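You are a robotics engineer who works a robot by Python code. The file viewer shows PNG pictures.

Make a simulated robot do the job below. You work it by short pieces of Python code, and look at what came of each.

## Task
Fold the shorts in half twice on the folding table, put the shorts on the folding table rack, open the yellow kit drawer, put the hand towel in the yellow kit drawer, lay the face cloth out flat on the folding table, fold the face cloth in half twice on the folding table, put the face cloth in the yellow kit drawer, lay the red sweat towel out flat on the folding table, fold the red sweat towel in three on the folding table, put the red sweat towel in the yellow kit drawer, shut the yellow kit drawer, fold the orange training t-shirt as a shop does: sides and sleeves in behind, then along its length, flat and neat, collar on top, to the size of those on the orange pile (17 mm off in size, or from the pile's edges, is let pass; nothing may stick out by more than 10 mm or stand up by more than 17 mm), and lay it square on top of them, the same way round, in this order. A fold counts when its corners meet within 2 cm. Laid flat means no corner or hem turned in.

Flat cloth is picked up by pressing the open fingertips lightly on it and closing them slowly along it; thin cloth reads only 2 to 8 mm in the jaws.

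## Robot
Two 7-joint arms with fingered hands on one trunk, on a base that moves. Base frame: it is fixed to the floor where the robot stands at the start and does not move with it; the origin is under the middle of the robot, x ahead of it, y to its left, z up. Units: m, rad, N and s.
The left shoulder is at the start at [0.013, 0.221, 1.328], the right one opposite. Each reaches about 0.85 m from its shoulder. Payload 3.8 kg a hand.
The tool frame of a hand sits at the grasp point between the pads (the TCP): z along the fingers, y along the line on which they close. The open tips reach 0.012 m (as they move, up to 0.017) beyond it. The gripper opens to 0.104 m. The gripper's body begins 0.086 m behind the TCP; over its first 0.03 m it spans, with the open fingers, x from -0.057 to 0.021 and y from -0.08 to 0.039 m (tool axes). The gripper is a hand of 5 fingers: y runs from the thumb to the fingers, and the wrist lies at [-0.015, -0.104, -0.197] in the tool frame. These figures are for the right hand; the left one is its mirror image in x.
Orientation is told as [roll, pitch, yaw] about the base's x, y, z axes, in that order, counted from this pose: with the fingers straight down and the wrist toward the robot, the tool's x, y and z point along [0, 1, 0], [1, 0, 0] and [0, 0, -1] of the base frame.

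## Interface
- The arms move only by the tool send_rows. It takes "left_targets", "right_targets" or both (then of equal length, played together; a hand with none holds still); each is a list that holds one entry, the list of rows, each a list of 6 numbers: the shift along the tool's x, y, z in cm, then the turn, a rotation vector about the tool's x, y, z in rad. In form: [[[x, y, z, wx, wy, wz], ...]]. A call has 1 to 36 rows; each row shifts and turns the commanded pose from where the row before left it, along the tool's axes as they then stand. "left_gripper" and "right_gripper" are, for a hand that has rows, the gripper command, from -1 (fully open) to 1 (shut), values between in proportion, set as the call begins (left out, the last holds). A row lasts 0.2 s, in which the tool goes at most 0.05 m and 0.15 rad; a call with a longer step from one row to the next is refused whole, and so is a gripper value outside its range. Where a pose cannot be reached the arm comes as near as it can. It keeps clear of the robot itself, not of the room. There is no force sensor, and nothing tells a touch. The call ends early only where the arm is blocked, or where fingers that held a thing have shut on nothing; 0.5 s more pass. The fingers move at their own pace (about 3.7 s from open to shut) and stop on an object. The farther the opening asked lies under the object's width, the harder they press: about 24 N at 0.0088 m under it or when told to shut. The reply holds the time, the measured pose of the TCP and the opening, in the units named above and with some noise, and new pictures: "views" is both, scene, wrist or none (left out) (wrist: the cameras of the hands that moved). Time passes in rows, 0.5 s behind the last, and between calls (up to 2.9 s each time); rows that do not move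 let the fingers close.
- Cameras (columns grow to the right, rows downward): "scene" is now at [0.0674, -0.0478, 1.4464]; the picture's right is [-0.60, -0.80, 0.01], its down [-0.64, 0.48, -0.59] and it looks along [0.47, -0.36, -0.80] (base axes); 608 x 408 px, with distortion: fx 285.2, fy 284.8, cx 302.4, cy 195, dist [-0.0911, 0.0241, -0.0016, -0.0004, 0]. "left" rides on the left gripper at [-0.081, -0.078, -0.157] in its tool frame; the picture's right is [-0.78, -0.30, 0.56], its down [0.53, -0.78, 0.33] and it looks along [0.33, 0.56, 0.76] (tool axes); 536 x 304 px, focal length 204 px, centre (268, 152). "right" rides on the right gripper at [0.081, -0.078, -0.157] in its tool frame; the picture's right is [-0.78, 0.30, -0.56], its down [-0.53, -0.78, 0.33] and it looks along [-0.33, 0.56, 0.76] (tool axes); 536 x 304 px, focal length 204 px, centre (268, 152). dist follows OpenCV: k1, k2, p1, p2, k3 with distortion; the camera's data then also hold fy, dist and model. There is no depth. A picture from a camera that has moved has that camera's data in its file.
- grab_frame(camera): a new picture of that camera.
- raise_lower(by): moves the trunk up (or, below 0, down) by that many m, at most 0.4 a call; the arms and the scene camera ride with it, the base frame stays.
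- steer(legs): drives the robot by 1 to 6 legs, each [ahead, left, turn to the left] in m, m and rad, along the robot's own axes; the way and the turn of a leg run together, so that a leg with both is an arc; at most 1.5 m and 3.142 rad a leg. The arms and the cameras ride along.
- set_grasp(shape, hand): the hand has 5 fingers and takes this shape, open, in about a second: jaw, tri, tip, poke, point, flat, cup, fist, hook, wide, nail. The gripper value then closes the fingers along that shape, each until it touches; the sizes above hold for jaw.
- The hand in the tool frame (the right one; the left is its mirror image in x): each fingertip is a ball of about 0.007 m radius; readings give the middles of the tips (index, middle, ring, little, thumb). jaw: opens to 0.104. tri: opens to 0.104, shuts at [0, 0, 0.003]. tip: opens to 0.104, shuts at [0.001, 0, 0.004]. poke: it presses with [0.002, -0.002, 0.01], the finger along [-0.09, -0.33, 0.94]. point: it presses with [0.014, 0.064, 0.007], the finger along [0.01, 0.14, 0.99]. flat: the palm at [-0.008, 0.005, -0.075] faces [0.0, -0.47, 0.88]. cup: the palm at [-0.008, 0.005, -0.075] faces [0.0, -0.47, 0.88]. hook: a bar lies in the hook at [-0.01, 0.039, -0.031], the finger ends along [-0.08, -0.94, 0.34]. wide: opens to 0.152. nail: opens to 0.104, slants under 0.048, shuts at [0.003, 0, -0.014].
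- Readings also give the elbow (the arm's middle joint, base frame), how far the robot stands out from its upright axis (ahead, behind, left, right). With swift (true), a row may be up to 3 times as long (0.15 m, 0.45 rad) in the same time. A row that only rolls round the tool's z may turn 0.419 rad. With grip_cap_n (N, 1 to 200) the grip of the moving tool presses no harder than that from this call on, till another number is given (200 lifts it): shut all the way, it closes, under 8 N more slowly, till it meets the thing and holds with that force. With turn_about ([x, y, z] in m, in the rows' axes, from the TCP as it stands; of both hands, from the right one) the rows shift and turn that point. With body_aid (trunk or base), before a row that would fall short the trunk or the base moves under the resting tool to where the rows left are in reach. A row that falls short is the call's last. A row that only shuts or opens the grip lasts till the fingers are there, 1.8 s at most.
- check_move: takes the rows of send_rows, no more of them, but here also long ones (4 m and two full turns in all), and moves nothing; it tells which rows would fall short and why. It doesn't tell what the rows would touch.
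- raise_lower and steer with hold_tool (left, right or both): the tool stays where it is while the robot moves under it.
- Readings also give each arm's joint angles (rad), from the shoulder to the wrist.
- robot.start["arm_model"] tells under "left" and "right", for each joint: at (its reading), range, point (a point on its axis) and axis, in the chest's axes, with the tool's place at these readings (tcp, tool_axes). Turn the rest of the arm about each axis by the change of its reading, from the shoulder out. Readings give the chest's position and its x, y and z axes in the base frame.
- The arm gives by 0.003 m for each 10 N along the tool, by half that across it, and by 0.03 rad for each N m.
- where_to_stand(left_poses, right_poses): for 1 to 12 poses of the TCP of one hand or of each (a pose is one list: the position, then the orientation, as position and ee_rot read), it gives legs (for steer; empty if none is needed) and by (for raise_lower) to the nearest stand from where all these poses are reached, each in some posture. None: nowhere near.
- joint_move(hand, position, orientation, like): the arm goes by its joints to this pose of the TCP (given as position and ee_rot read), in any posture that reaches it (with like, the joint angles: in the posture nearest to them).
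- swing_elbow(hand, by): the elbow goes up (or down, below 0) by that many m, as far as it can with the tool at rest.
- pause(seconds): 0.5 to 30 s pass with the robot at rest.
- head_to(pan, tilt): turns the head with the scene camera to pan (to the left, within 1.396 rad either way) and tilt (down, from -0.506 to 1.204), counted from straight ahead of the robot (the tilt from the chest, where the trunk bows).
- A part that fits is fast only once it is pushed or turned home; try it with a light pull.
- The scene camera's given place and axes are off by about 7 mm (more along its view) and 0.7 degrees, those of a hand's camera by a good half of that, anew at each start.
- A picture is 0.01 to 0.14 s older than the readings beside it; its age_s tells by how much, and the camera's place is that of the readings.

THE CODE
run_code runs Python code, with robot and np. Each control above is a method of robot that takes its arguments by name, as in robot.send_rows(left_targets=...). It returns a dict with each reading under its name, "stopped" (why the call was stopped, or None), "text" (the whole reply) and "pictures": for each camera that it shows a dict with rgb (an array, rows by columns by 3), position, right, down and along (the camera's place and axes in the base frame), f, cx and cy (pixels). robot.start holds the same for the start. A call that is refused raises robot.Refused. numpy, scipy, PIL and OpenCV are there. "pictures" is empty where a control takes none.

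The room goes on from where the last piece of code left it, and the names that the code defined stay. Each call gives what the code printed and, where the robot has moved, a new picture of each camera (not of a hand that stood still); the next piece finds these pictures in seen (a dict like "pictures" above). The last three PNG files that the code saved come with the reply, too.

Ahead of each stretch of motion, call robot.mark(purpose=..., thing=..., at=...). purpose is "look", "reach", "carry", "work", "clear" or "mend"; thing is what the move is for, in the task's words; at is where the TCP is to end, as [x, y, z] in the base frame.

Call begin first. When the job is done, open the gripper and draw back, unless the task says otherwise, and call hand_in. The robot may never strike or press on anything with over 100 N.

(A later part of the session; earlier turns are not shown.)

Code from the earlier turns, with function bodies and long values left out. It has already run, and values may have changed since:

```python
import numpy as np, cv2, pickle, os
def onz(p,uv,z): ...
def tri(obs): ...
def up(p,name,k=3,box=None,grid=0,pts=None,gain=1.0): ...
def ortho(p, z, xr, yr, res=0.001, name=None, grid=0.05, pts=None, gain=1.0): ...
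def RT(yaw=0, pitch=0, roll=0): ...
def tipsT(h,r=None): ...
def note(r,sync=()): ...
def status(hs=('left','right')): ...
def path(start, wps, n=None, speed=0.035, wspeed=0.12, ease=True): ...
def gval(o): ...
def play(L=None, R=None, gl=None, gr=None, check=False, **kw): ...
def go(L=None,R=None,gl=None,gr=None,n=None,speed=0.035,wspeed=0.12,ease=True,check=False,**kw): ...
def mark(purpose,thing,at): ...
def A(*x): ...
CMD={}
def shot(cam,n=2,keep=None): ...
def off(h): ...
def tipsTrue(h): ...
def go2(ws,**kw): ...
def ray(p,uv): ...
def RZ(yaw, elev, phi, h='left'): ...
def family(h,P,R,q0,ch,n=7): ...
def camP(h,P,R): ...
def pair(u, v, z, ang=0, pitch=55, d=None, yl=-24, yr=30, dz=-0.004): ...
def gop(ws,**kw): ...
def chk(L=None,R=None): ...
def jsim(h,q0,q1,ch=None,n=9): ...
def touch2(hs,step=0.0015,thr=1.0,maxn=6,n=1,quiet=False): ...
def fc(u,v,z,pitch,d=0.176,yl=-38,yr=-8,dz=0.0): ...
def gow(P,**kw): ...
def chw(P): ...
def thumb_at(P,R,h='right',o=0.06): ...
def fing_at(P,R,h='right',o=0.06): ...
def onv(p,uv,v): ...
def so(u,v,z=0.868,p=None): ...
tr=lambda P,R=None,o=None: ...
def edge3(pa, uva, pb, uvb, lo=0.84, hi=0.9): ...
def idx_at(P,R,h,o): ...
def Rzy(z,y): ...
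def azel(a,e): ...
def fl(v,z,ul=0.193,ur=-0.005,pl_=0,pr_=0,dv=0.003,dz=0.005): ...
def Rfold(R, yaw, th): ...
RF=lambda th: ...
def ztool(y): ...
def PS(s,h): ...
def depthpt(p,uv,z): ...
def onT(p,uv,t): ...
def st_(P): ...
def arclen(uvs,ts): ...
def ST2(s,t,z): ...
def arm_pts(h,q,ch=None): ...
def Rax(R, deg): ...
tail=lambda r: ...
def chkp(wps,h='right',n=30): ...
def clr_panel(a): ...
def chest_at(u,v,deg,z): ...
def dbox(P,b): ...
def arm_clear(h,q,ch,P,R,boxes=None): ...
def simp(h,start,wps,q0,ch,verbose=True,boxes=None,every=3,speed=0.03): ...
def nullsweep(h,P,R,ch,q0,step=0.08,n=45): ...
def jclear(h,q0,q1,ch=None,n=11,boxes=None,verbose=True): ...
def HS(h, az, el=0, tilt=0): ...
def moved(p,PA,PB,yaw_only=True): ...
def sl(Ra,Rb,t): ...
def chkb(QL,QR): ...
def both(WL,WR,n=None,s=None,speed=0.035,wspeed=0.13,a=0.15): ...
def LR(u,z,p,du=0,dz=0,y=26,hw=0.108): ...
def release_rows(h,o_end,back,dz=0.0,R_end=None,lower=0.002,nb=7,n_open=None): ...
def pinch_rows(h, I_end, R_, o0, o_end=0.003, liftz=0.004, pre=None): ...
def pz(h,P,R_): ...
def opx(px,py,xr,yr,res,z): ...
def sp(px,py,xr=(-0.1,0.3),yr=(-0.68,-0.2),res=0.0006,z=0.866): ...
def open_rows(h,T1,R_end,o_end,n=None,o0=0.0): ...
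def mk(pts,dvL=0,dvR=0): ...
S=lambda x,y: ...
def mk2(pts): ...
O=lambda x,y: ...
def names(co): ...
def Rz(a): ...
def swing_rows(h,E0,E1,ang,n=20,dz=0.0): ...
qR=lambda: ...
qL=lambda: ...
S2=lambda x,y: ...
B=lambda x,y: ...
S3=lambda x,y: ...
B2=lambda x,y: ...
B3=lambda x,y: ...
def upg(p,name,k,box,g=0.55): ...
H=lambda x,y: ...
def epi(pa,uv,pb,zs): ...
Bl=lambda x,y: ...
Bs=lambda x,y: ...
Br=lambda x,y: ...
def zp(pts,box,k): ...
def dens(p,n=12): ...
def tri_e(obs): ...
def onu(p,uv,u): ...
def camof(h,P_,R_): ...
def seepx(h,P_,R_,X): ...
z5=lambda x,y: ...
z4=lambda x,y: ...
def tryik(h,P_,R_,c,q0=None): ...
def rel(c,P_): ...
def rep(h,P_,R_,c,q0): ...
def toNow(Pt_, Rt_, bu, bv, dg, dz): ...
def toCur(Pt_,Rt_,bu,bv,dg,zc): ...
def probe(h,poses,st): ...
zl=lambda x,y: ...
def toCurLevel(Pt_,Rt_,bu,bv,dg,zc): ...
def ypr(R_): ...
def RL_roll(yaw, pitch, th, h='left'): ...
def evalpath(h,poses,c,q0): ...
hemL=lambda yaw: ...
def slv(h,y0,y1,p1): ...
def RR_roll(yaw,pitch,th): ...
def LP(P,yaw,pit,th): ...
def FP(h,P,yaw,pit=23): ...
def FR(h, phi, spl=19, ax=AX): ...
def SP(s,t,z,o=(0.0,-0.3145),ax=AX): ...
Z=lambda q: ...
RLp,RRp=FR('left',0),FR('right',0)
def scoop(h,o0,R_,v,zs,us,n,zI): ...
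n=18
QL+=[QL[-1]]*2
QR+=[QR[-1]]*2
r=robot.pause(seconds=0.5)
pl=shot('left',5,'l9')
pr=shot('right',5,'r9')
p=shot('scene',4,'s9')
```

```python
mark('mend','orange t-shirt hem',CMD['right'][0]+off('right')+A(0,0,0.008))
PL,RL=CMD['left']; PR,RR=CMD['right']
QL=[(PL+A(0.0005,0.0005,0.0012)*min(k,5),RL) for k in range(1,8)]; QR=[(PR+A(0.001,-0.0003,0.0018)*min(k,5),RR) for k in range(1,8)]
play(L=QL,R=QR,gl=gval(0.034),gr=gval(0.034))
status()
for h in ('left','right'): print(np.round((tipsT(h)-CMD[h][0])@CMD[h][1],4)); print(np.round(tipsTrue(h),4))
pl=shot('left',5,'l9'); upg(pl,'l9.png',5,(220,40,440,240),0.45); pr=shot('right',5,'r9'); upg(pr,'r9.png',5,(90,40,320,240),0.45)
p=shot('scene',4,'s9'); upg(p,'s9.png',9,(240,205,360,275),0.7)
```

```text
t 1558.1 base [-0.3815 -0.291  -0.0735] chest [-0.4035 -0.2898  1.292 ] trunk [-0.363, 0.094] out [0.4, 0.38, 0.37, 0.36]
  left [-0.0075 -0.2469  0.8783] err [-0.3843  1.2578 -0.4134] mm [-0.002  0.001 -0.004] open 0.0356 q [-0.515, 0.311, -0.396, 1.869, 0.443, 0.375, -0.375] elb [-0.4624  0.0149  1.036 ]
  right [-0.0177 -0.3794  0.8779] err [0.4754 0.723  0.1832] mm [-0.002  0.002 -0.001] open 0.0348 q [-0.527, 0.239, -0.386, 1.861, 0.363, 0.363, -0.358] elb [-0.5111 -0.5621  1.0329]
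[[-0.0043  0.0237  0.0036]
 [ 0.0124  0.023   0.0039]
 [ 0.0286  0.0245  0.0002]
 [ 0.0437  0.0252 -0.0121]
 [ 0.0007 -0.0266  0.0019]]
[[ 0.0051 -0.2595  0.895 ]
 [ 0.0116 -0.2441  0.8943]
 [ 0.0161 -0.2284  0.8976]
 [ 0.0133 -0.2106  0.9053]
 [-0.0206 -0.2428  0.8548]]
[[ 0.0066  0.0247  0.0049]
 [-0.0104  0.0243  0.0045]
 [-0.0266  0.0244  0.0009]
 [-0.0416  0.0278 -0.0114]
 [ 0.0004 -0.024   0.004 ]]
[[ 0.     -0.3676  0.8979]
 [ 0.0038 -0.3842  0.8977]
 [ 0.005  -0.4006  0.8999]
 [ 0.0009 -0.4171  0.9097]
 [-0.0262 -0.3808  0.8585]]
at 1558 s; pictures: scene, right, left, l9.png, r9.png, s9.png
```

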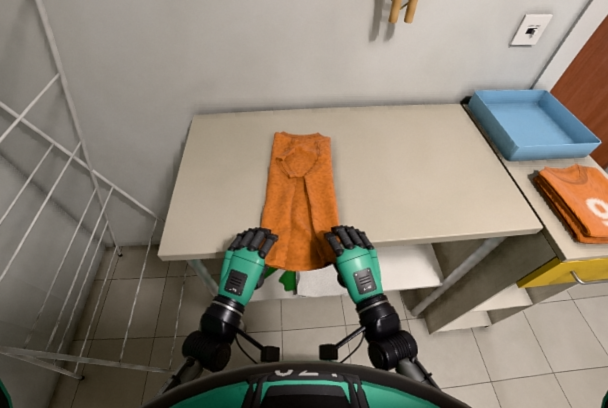

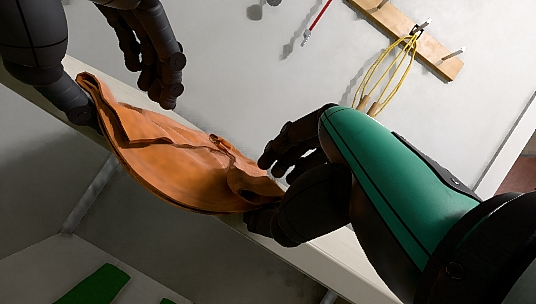

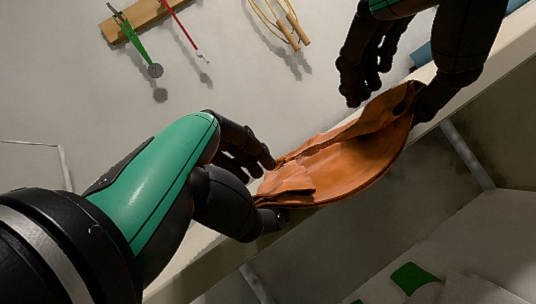

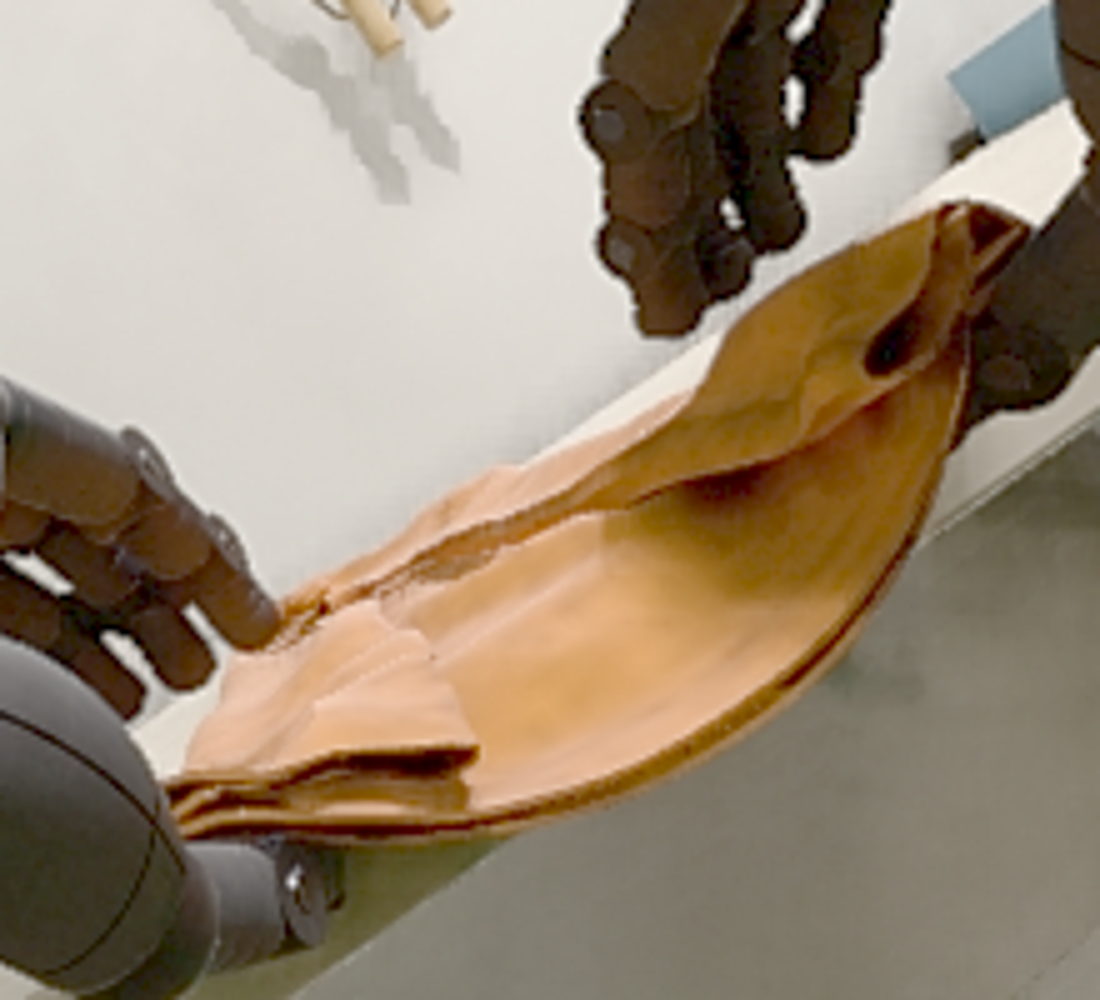

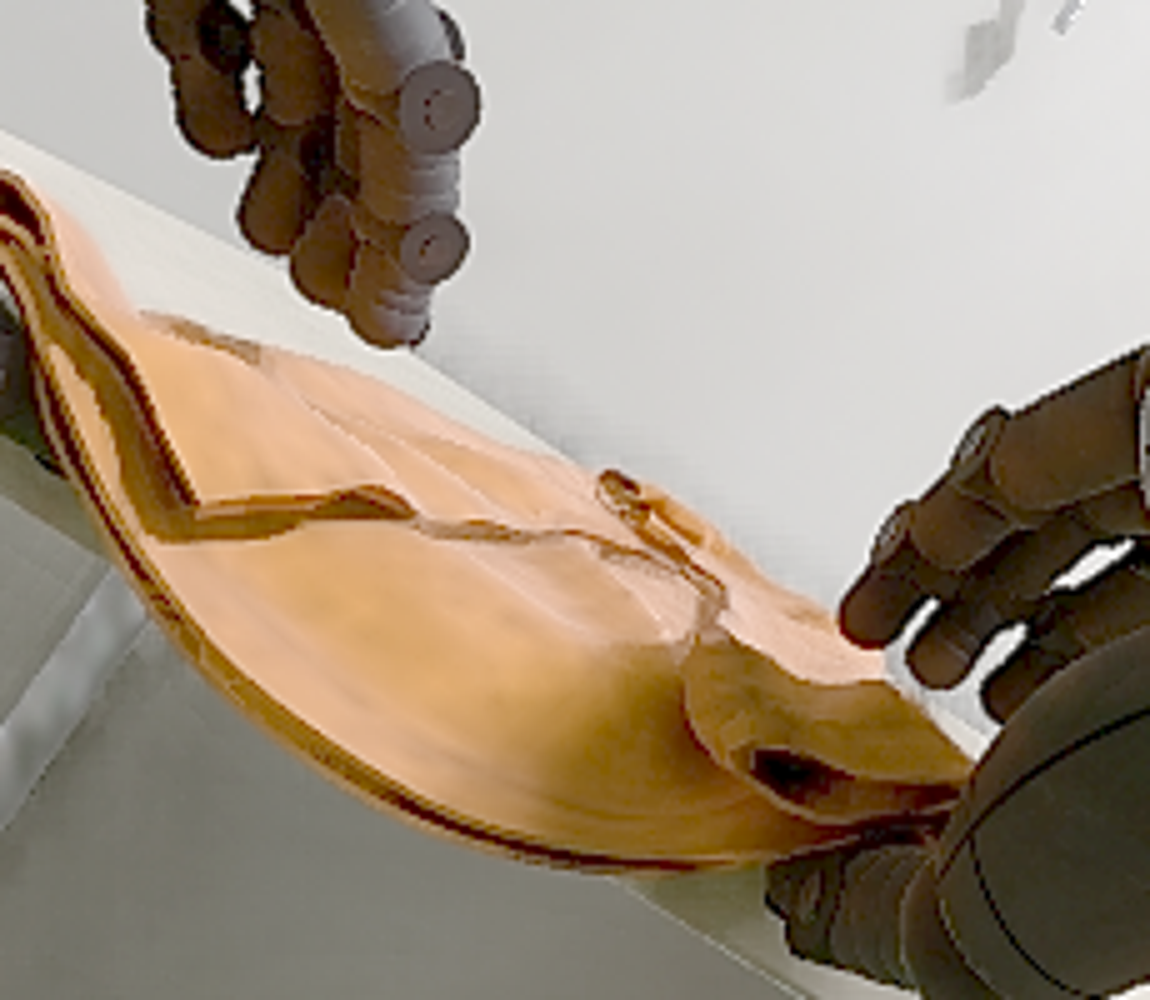

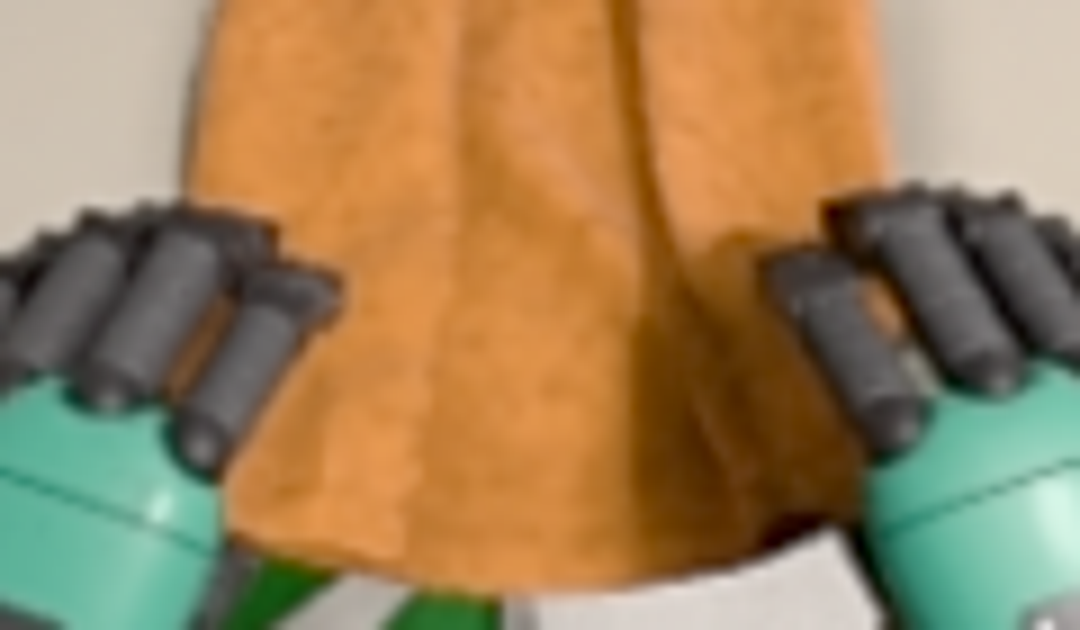

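```python
ZL=lambda q: zp([q],(220,40),5)[0]; ZR=lambda q: zp([q],(90,40),5)[0]
for n,a_,b_ in [('left seam corner',(478,752),(197,516)),('right seam corner',(868,372),(752,762))]:
    print(n,tri([(pl,ZL(a_)),(pr,ZR(b_))]))
for z in (0.87,0.875,0.88): print('right fold corner',np.round(onz(pl,ZL((1015,215)),z),4),'left fold corner',np.round(onz(pr,ZR((5,180)),z),4))
for u in (-0.045,-0.055,-0.065): print('right fold corner',np.round(onu(pl,ZL((1015,215)),u),4),'left fold corner',np.round(onu(pr,ZR((5,180)),u),4), 'mid',np.round(onu(pl,ZL((700,760)),u),4))
ortho(p,0.866,(-0.1,0.44),(-0.5,-0.15),0.0006,'o0.png',0.05)
```

```text
left seam corner (array([-0.042 , -0.2762,  0.8582]), [array([1. , 1.1]), array([ 1. , -1.3])])
right seam corner (array([-0.0466, -0.3609,  0.8729]), [array([1.1, 1. ]), array([ 0.8, -1.3])])
right fold corner [ 0.0357 -0.4737  0.87  ] left fold corner [ 0.0402 -0.1665  0.87  ]
right fold corner [-0.0011 -0.439   0.875 ] left fold corner [ 0.0051 -0.1935  0.875 ]
right fold corner [-0.038  -0.4042  0.88  ] left fold corner [-0.0299 -0.2205  0.88  ]
right fold corner [-0.045  -0.3976  0.881 ] left fold corner [-0.045  -0.232   0.8821] mid [-0.045  -0.3036  0.8394]
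right fold corner [-0.055  -0.3882  0.8823] left fold corner [-0.055  -0.2397  0.8836] mid [-0.055  -0.3002  0.8434]
right fold corner [-0.065  -0.3787  0.8837] left fold corner [-0.065  -0.2474  0.885 ] mid [-0.065  -0.2968  0.8474]
at 1558 s; pictures: o0.png
```

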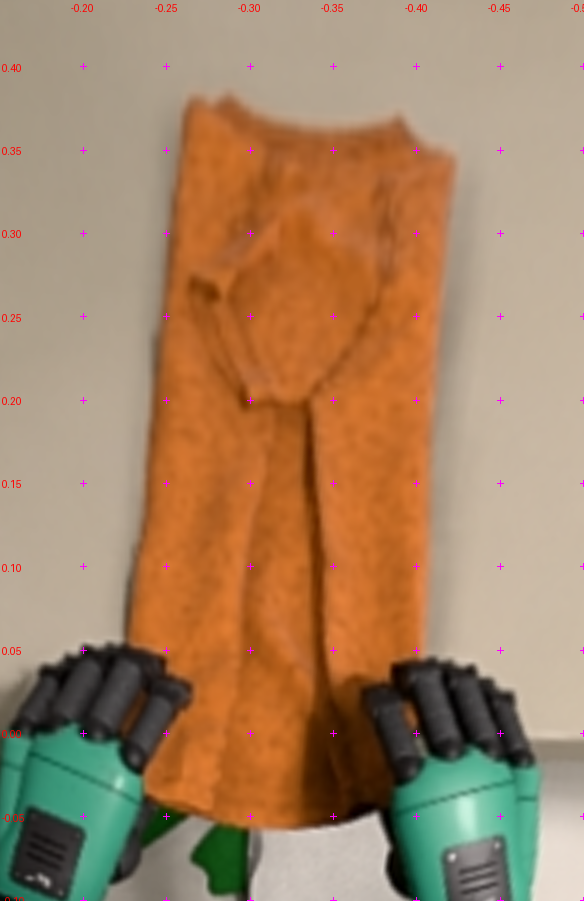

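```python
PL,RL=CMD['left']; PR,RR=CMD['right']
go(L=[(PL+A(-0.002,-0.003,-0.012),RL)],R=[(PR+A(-0.002,0.002,-0.019),RR)],n=5)
status()
for h in ('left','right'): print(np.round(tipsTrue(h)[[0,1,4]],4))
pl=shot('left',5,'l9'); upg(pl,'l9.png',5,(220,40,440,240),0.45); pr=shot('right',5,'r9'); upg(pr,'r9.png',5,(90,40,320,240),0.45)
p=shot('scene',4,'s9'); upg(p,'s9.png',9,(240,205,360,275),0.7)
```

```text
t 1559.4 base [-0.3815 -0.291  -0.0735] chest [-0.4034 -0.2899  1.292 ] trunk [-0.363, 0.094] out [0.4, 0.38, 0.37, 0.36]
  left [-0.0084 -0.2495  0.867 ] err [0.6479 1.5833 0.2866] mm [-0.002  0.001 -0.002] open 0.0356 q [-0.496, 0.305, -0.412, 1.822, 0.436, 0.408, -0.368] elb [-0.4588  0.0124  1.0331]
  right [-0.02   -0.3781  0.8587] err [ 0.1644  0.0342 -0.0168] mm [-0.001  0.002 -0.002] open 0.0348 q [-0.503, 0.241, -0.405, 1.785, 0.356, 0.419, -0.342] elb [-0.504  -0.5625  1.0298]
[[ 0.0041 -0.2621  0.8837]
 [ 0.0106 -0.2467  0.883 ]
 [-0.0216 -0.2455  0.8435]]
[[-0.0022 -0.3664  0.8786]
 [ 0.0016 -0.3829  0.8785]
 [-0.0284 -0.3795  0.8393]]
at 1560 s; pictures: scene, right, left, l9.png, r9.png, s9.png
```

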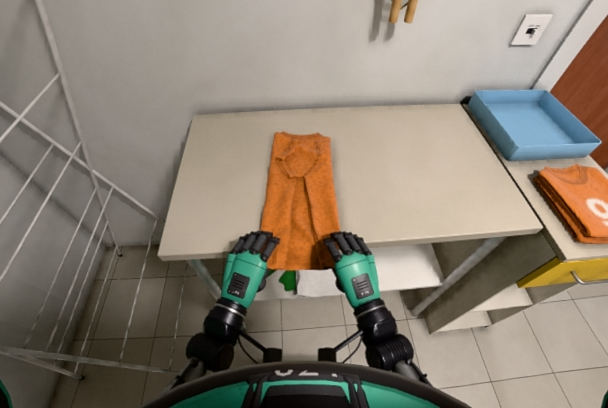

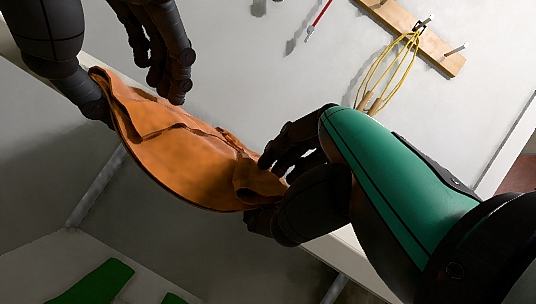

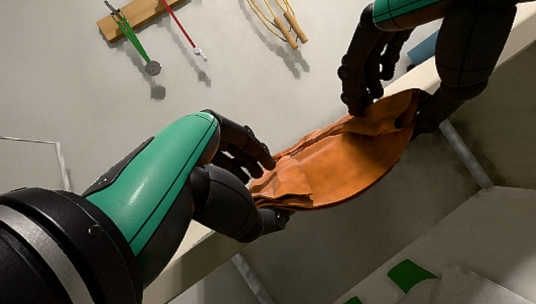

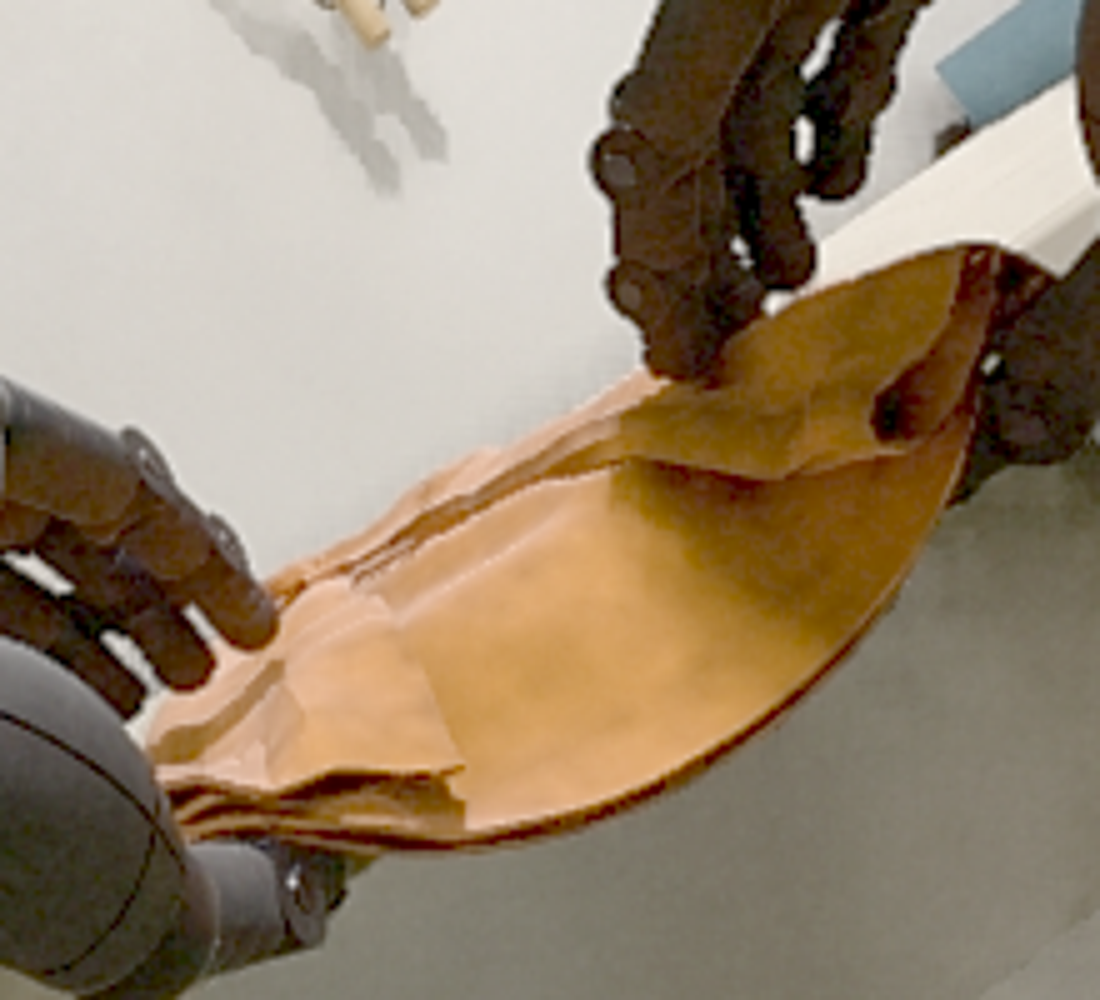

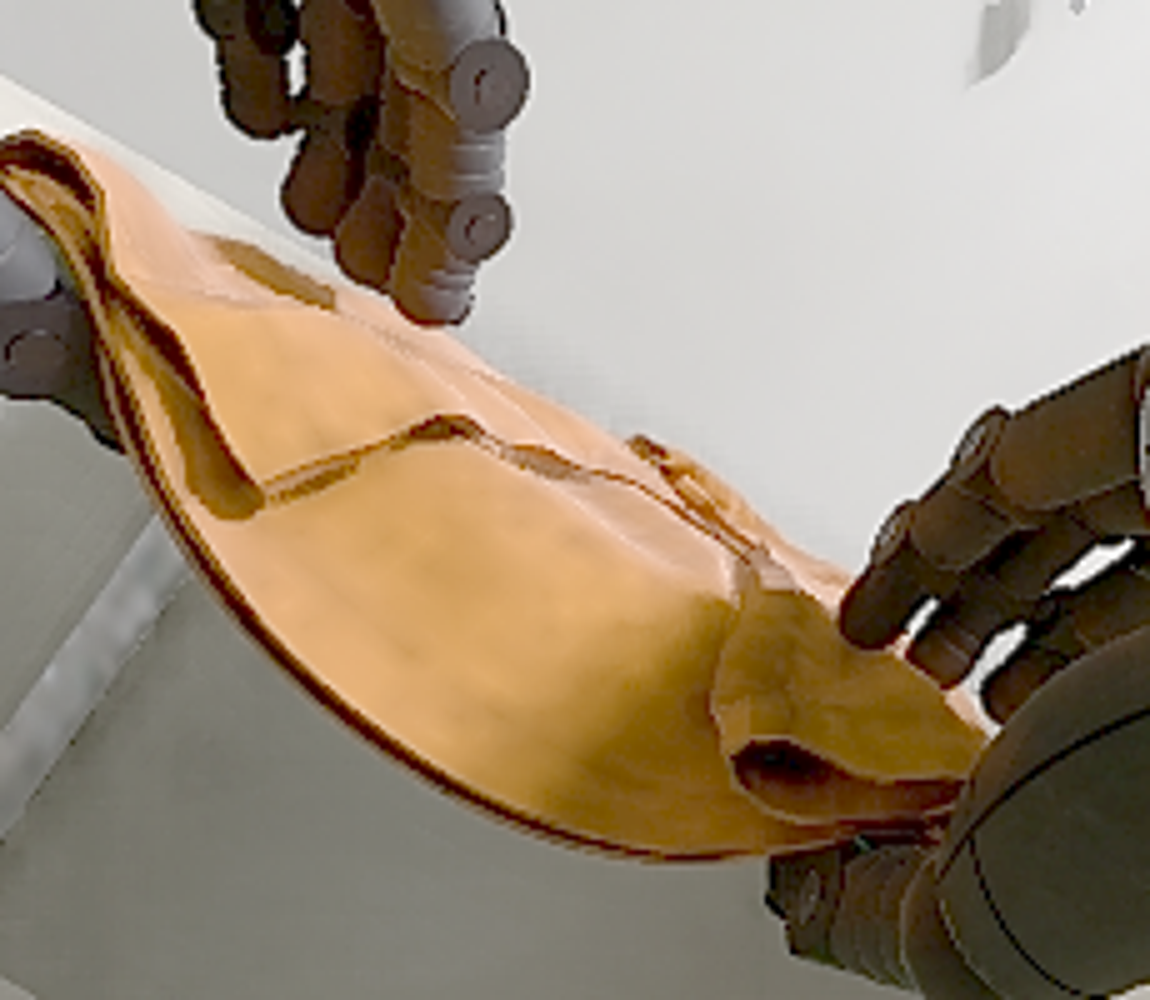

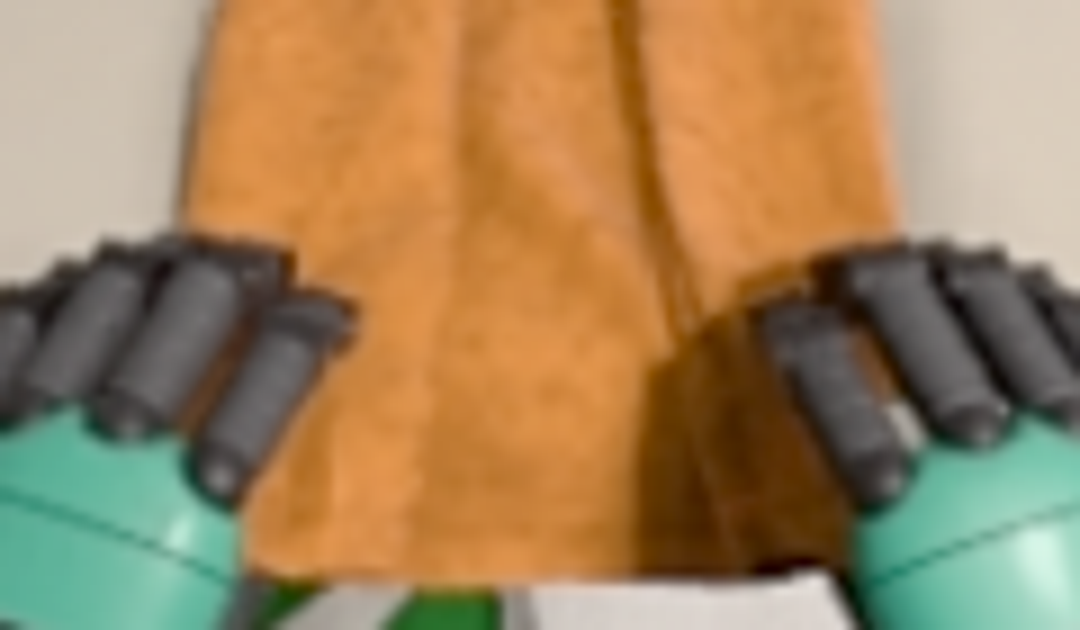

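```python
PL,RL=CMD['left']; PR,RR=CMD['right']
T0=tipsTrue('left')[4]; QL=[]
n=9
for k in range(n):
    o_=max(0.003,0.035-max(0,0.0056*(k+1)-0.001)); fr=(0.035-o_)/0.032
    QL.append(thumb_at(A(T0[0]-0.001*fr,T0[1]-0.002*fr,T0[2]+0.012*fr),RL,'left',o_))
QR=path(CMD['right'],[(PR+A(-0.022,-0.002,-0.003),RR),(PR+A(-0.048,0.004,0.0),RR),(PR+A(-0.052,0.012,0.008),RR)],n=n)
if chkb(QL,QR):
    mark('mend','orange t-shirt right flap',QR[-1][0]+off('right'))
    play(L=QL,R=QR,gl=1)
    status()
    for h in ('left','right'): print(np.round(tipsTrue(h),4))
    pl=shot('left',5,'l9'); upg(pl,'l9.png',5,(220,40,440,240),0.45); pr=shot('right',5,'r9'); upg(pr,'r9.png',5,(110,60,330,250),0.45)
    p=shot('scene',4,'s9'); upg(p,'s9.png',9,(240,205,360,290),0.7)
```

```text
left max step 0.19 0.0
right max step 0.97 0.0
['every row is in reach']
t 1561.8 base [-0.3815 -0.291  -0.0735] chest [-0.4039 -0.29    1.2922] trunk [-0.363, 0.094] out [0.38, 0.38, 0.38, 0.36]
  left [-0.0187 -0.247   0.8675] err [-0.4381  1.0991  1.7952] mm [-0.003 -0.003 -0.005] open 0.0 q [-0.518, 0.33, -0.424, 1.836, 0.468, 0.435, -0.394] elb [-0.4625  0.0191  1.0379]
  right [-0.0721 -0.3666  0.8663] err [ 0.0614 -0.4584 -0.4168] mm [-0.002  0.001 -0.   ] open 0.0348 q [-0.656, 0.248, -0.421, 1.873, 0.328, 0.478, -0.384] elb [-0.5434 -0.5618  1.052 ]
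[[-0.0157 -0.2566  0.8689]
 [-0.009  -0.2385  0.8672]
 [-0.0075 -0.2223  0.8664]
 [-0.0116 -0.2061  0.8744]
 [-0.0214 -0.2485  0.8581]]
[[-0.0544 -0.3548  0.886 ]
 [-0.0506 -0.3713  0.8859]
 [-0.0493 -0.3877  0.888 ]
 [-0.0535 -0.4043  0.8978]
 [-0.0806 -0.368   0.8466]]
at 1562 s; pictures: scene, right, left, l9.png, r9.png, s9.png
```

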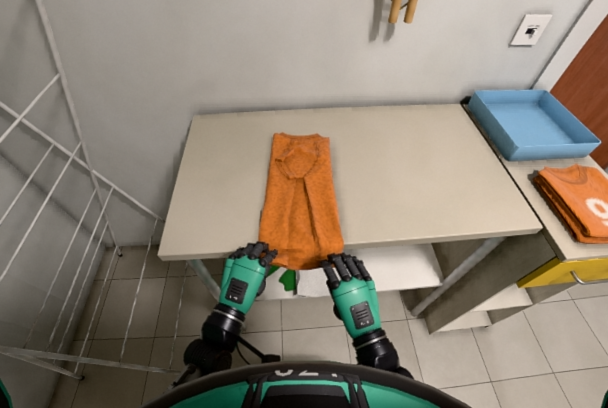

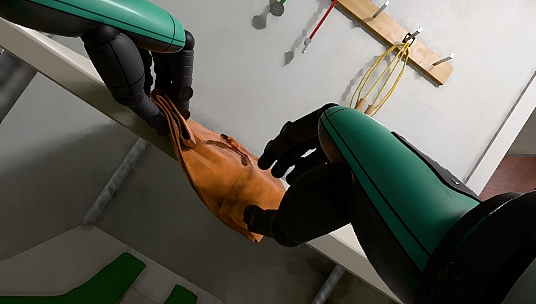

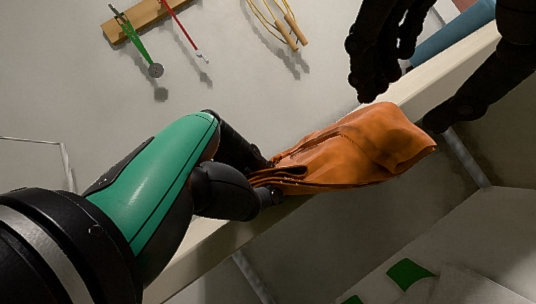

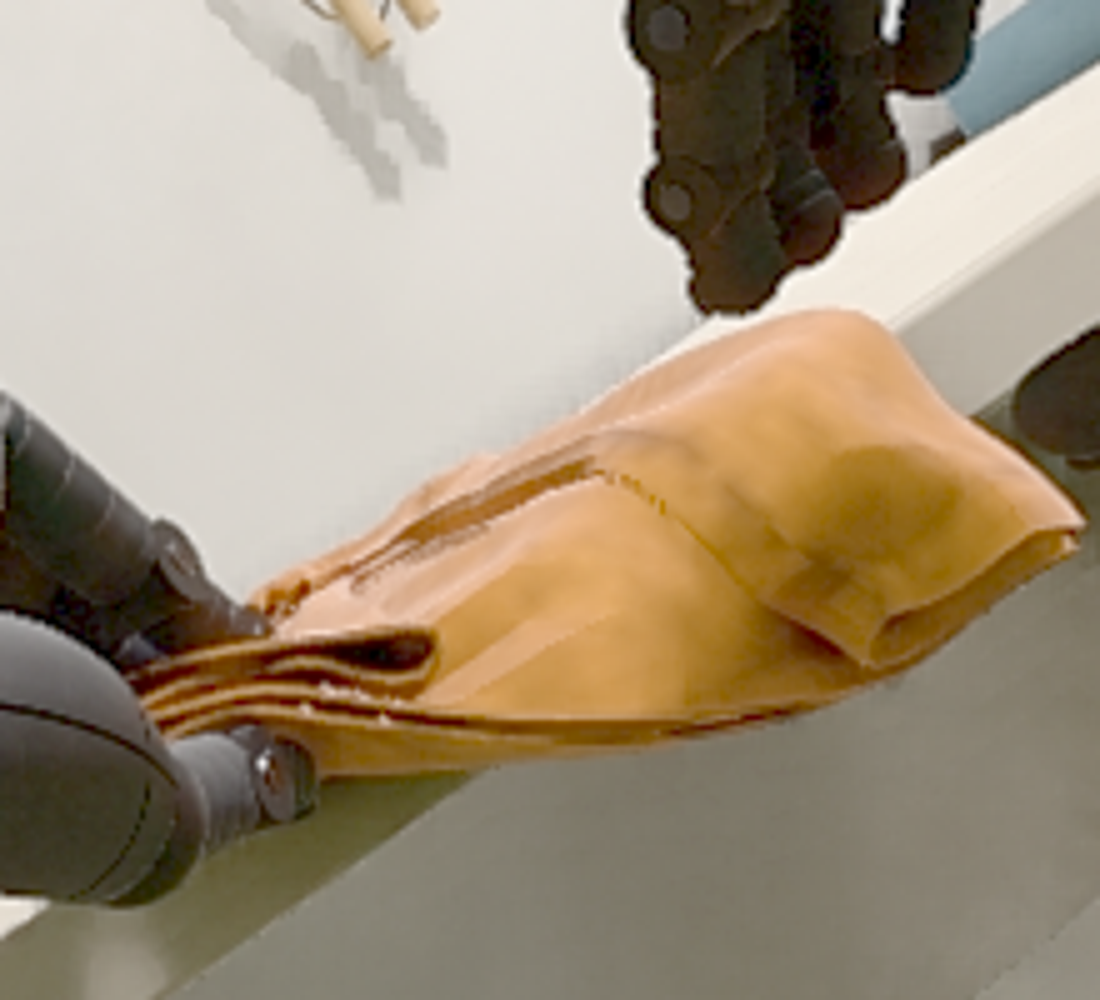

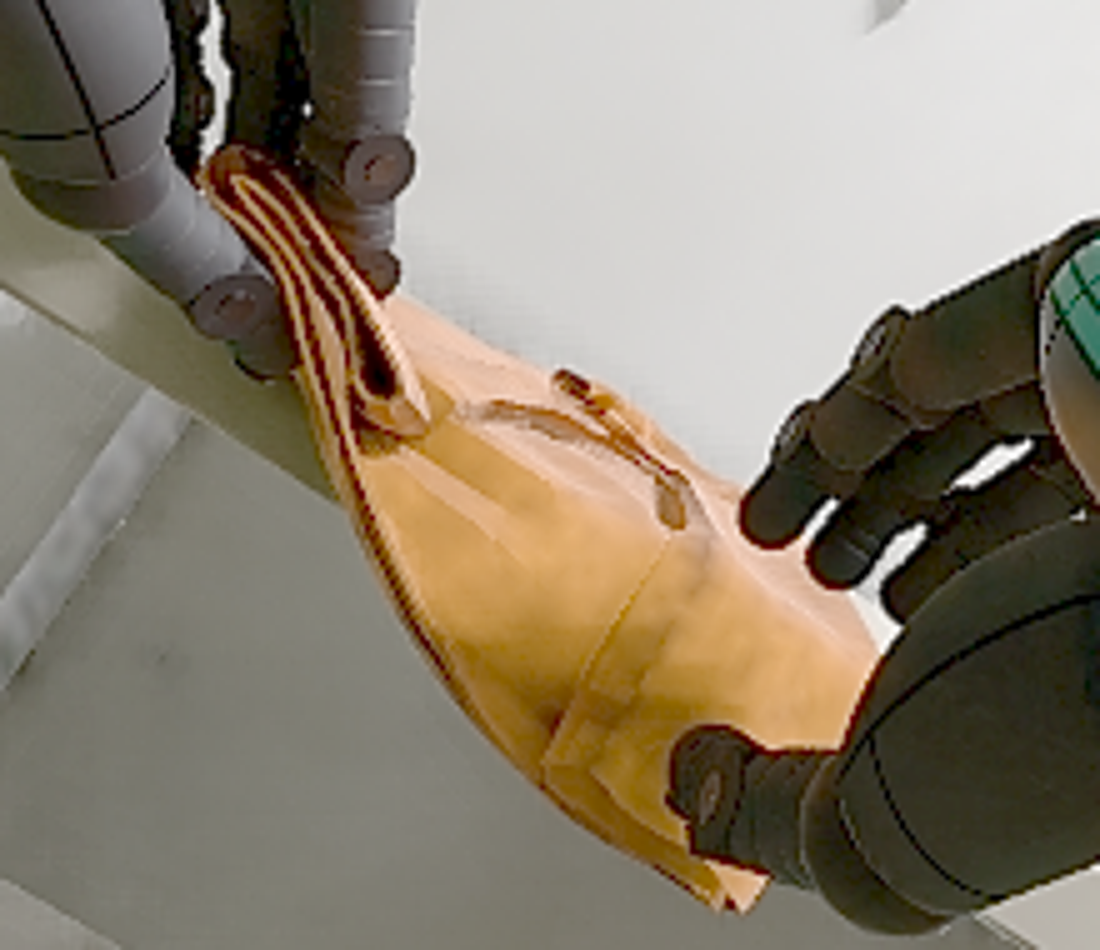

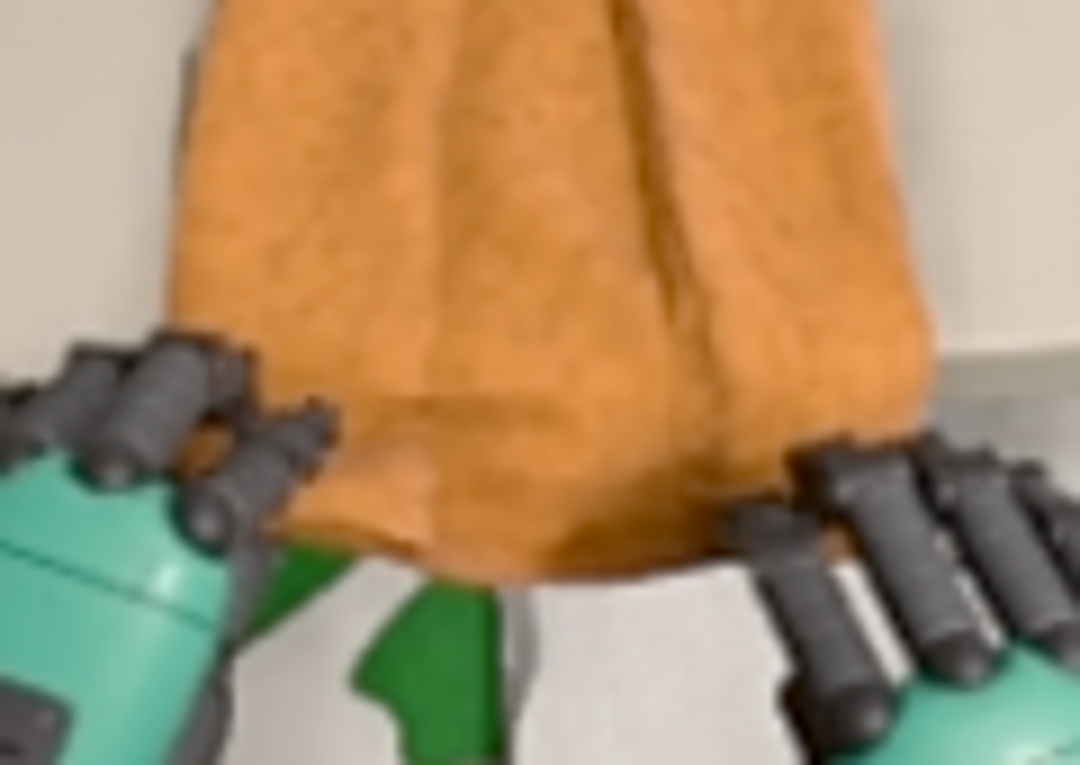

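```python
ZL=lambda q: zp([q],(220,40),5)[0]; ZR=lambda q: zp([q],(110,60),5)[0]
for n,a_,b_ in [('right seam corner',(870,662),(545,768)),('right fold corner',(1085,527),(748,908)),('left seam corner',(437,640),(425,425)),('seam at edge',(595,465),(678,530))]:
    print(n,tri([(pl,ZL(a_)),(pr,ZR(b_))]))
ortho(p,0.866,(-0.1,0.44),(-0.5,-0.15),0.0006,'o0.png',0.05)
upg(pl,'l9.png',10,(340,90,445,195),0.6)
```

```text
right seam corner (array([-0.0324, -0.348 ,  0.815 ]), [array([0.4, 0.4]), array([ 0.3, -0.3])])
right fold corner (array([-0.0227, -0.4042,  0.8086]), [array([-0.2, -0.3]), array([-0.2,  0.3])])
left seam corner (array([-0.026 , -0.2859,  0.8611]), [array([0.8, 1. ]), array([ 0.7, -0.9])])
seam at edge (array([ 0.0096, -0.3443,  0.8684]), [array([0.3, 0.3]), array([ 0.2, -0.3])])
at 1562 s; pictures: o0.png, l9.png
```

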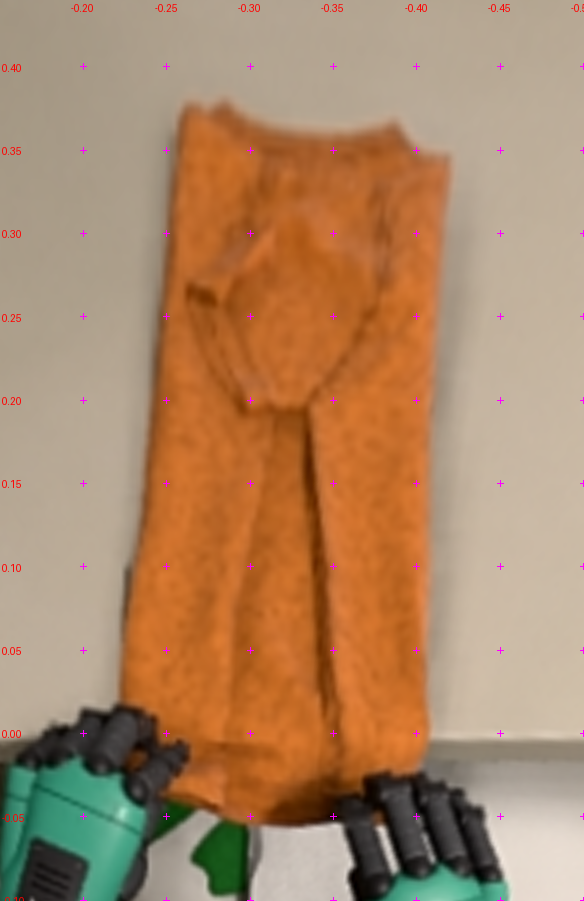

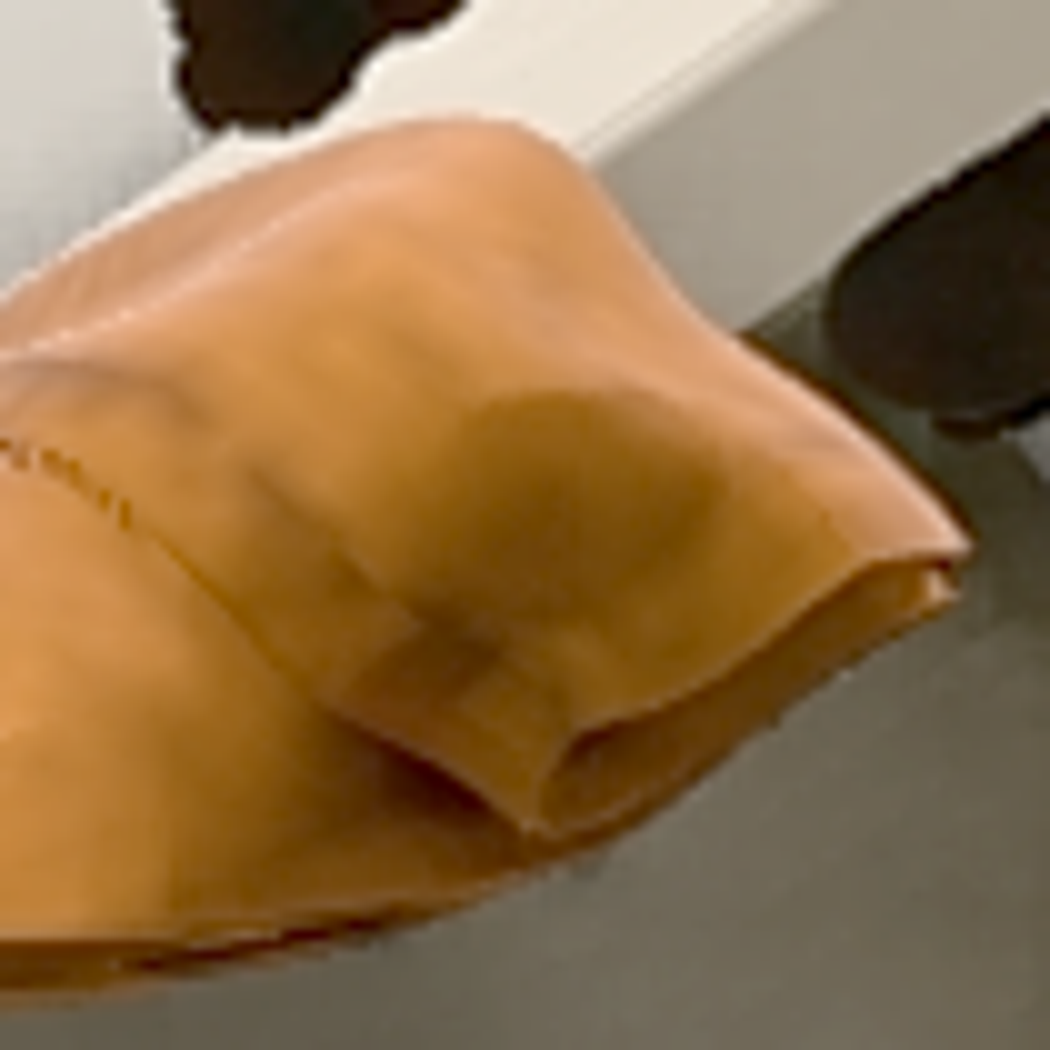

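```python
oR=0.040
W=[thumb_at(A(-0.072,-0.366,0.812),FR('right',-16),'right',oR),thumb_at(A(-0.052,-0.363,0.797),FR('right',-25),'right',oR),thumb_at(A(-0.035,-0.361,0.797),FR('right',-27),'right',oR)]
if chkp(W,'right'):
    mark('mend','orange t-shirt right flap',W[-1][0]+off('right'))
    go(R=W,n=8,gr=gval(oR))
    status(('right',)); print(np.round(tipsTrue('right'),4))
    pl=shot('left',5,'l9'); upg(pl,'l9.png',7,(330,80,470,220),0.5); pr=shot('right',5,'r9'); upg(pr,'r9.png',7,(170,110,320,250),0.45)
```

```text
4 right hand would fall short: row 1, 2, 3, 4 (row 1: the arm would meet the robot's body; short by 0.013 m and 0.122 rad; the last pose is in reach with the trunk moved by -0.2 m; with body_aid the robot looks for a place from which the rows are in reach)
at 1562 s; pictures: scene
```

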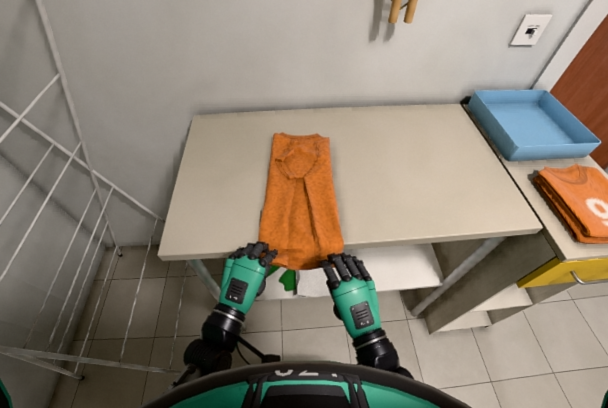

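```python
oR=0.044
for yw,pt in [(30,72),(36,78),(42,80),(30,65),(48,82)]:
    W=[thumb_at(A(-0.072,-0.372,0.822),RT((yw+14.5)/2+4,(pt+55)/2-3),'right',oR),thumb_at(A(-0.054,-0.368,0.797),RT(yw,pt),'right',oR),thumb_at(A(-0.035,-0.361,0.797),RT(yw,pt),'right',oR)]
    print(yw,pt,end=' '); chkp(W,'right')
```

```text
30 72 4 right hand would fall short: row 3, 4 (row 3: the arm would meet the robot's body; short by 0.015 m and 0.105 rad; the last pose is in reach with the trunk moved by -0.1 m; with body_aid the robot looks for a place from which the rows are in reach)
36 78 5 right hand would fall short: row 3, 4, 5 (row 3: the arm would meet the robot's body; short by 0.006 m and 0.07 rad; another posture of the arm reaches the last pose; with body_aid the robot looks for a place from which the rows are in reach)
42 80 6 every row is in reach
30 65 4 right hand would fall short: row 3, 4 (row 3: the arm would meet the robot's body; short by 0.007 m and 0.035 rad; the last pose is in reach with the trunk moved by -0.05 m; with body_aid the robot looks for a place from which the rows are in reach)
48 82 6 every row is in reach
at 1562 s; pictures: scene
```

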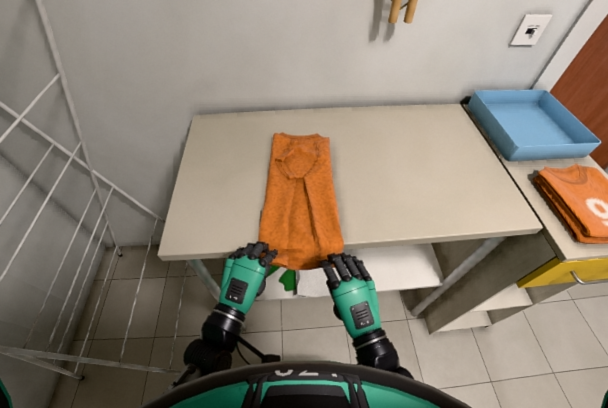

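```python
oR=0.062; Rq=RT(43,80)
W=[thumb_at(A(-0.078,-0.372,0.826),RT(32,64),'right',0.048),thumb_at(A(-0.056,-0.368,0.798),Rq,'right',oR),thumb_at(A(-0.036,-0.360,0.798),Rq,'right',oR)]
if chkp(W,'right'):
    mark('mend','orange t-shirt right flap',W[-1][0]+off('right'))
    go(R=W,n=10,gr=gval(oR))
    status(('right',)); print(np.round(tipsTrue('right'),4))
    pl=shot('left',5,'l9'); upg(pl,'l9.png',7,(330,80,470,220),0.5); pr=shot('right',5,'r9'); upg(pr,'r9.png',7,(170,120,320,260),0.45)
```

```text
6 every row is in reach
t 1564.3 base [-0.3815 -0.291  -0.0735] chest [-0.4038 -0.2898  1.2922] trunk [-0.363, 0.094] out [0.39, 0.38, 0.38, 0.39]
  right [-0.0347 -0.3578  0.8344] err [ 0.4512  0.9429 -0.0153] mm [ 0.001 -0.001 -0.001] open 0.062 q [-0.01, 0.394, -0.775, 1.08, 0.119, 1.262, 0.19] elb [-0.3756 -0.6069  1.0129]
[[-0.0296 -0.346   0.8726]
 [-0.0175 -0.3583  0.8733]
 [-0.0094 -0.3733  0.8746]
 [-0.0077 -0.3915  0.8751]
 [-0.0359 -0.3602  0.7979]]
at 1564 s; pictures: scene, right, l9.png, r9.png
```

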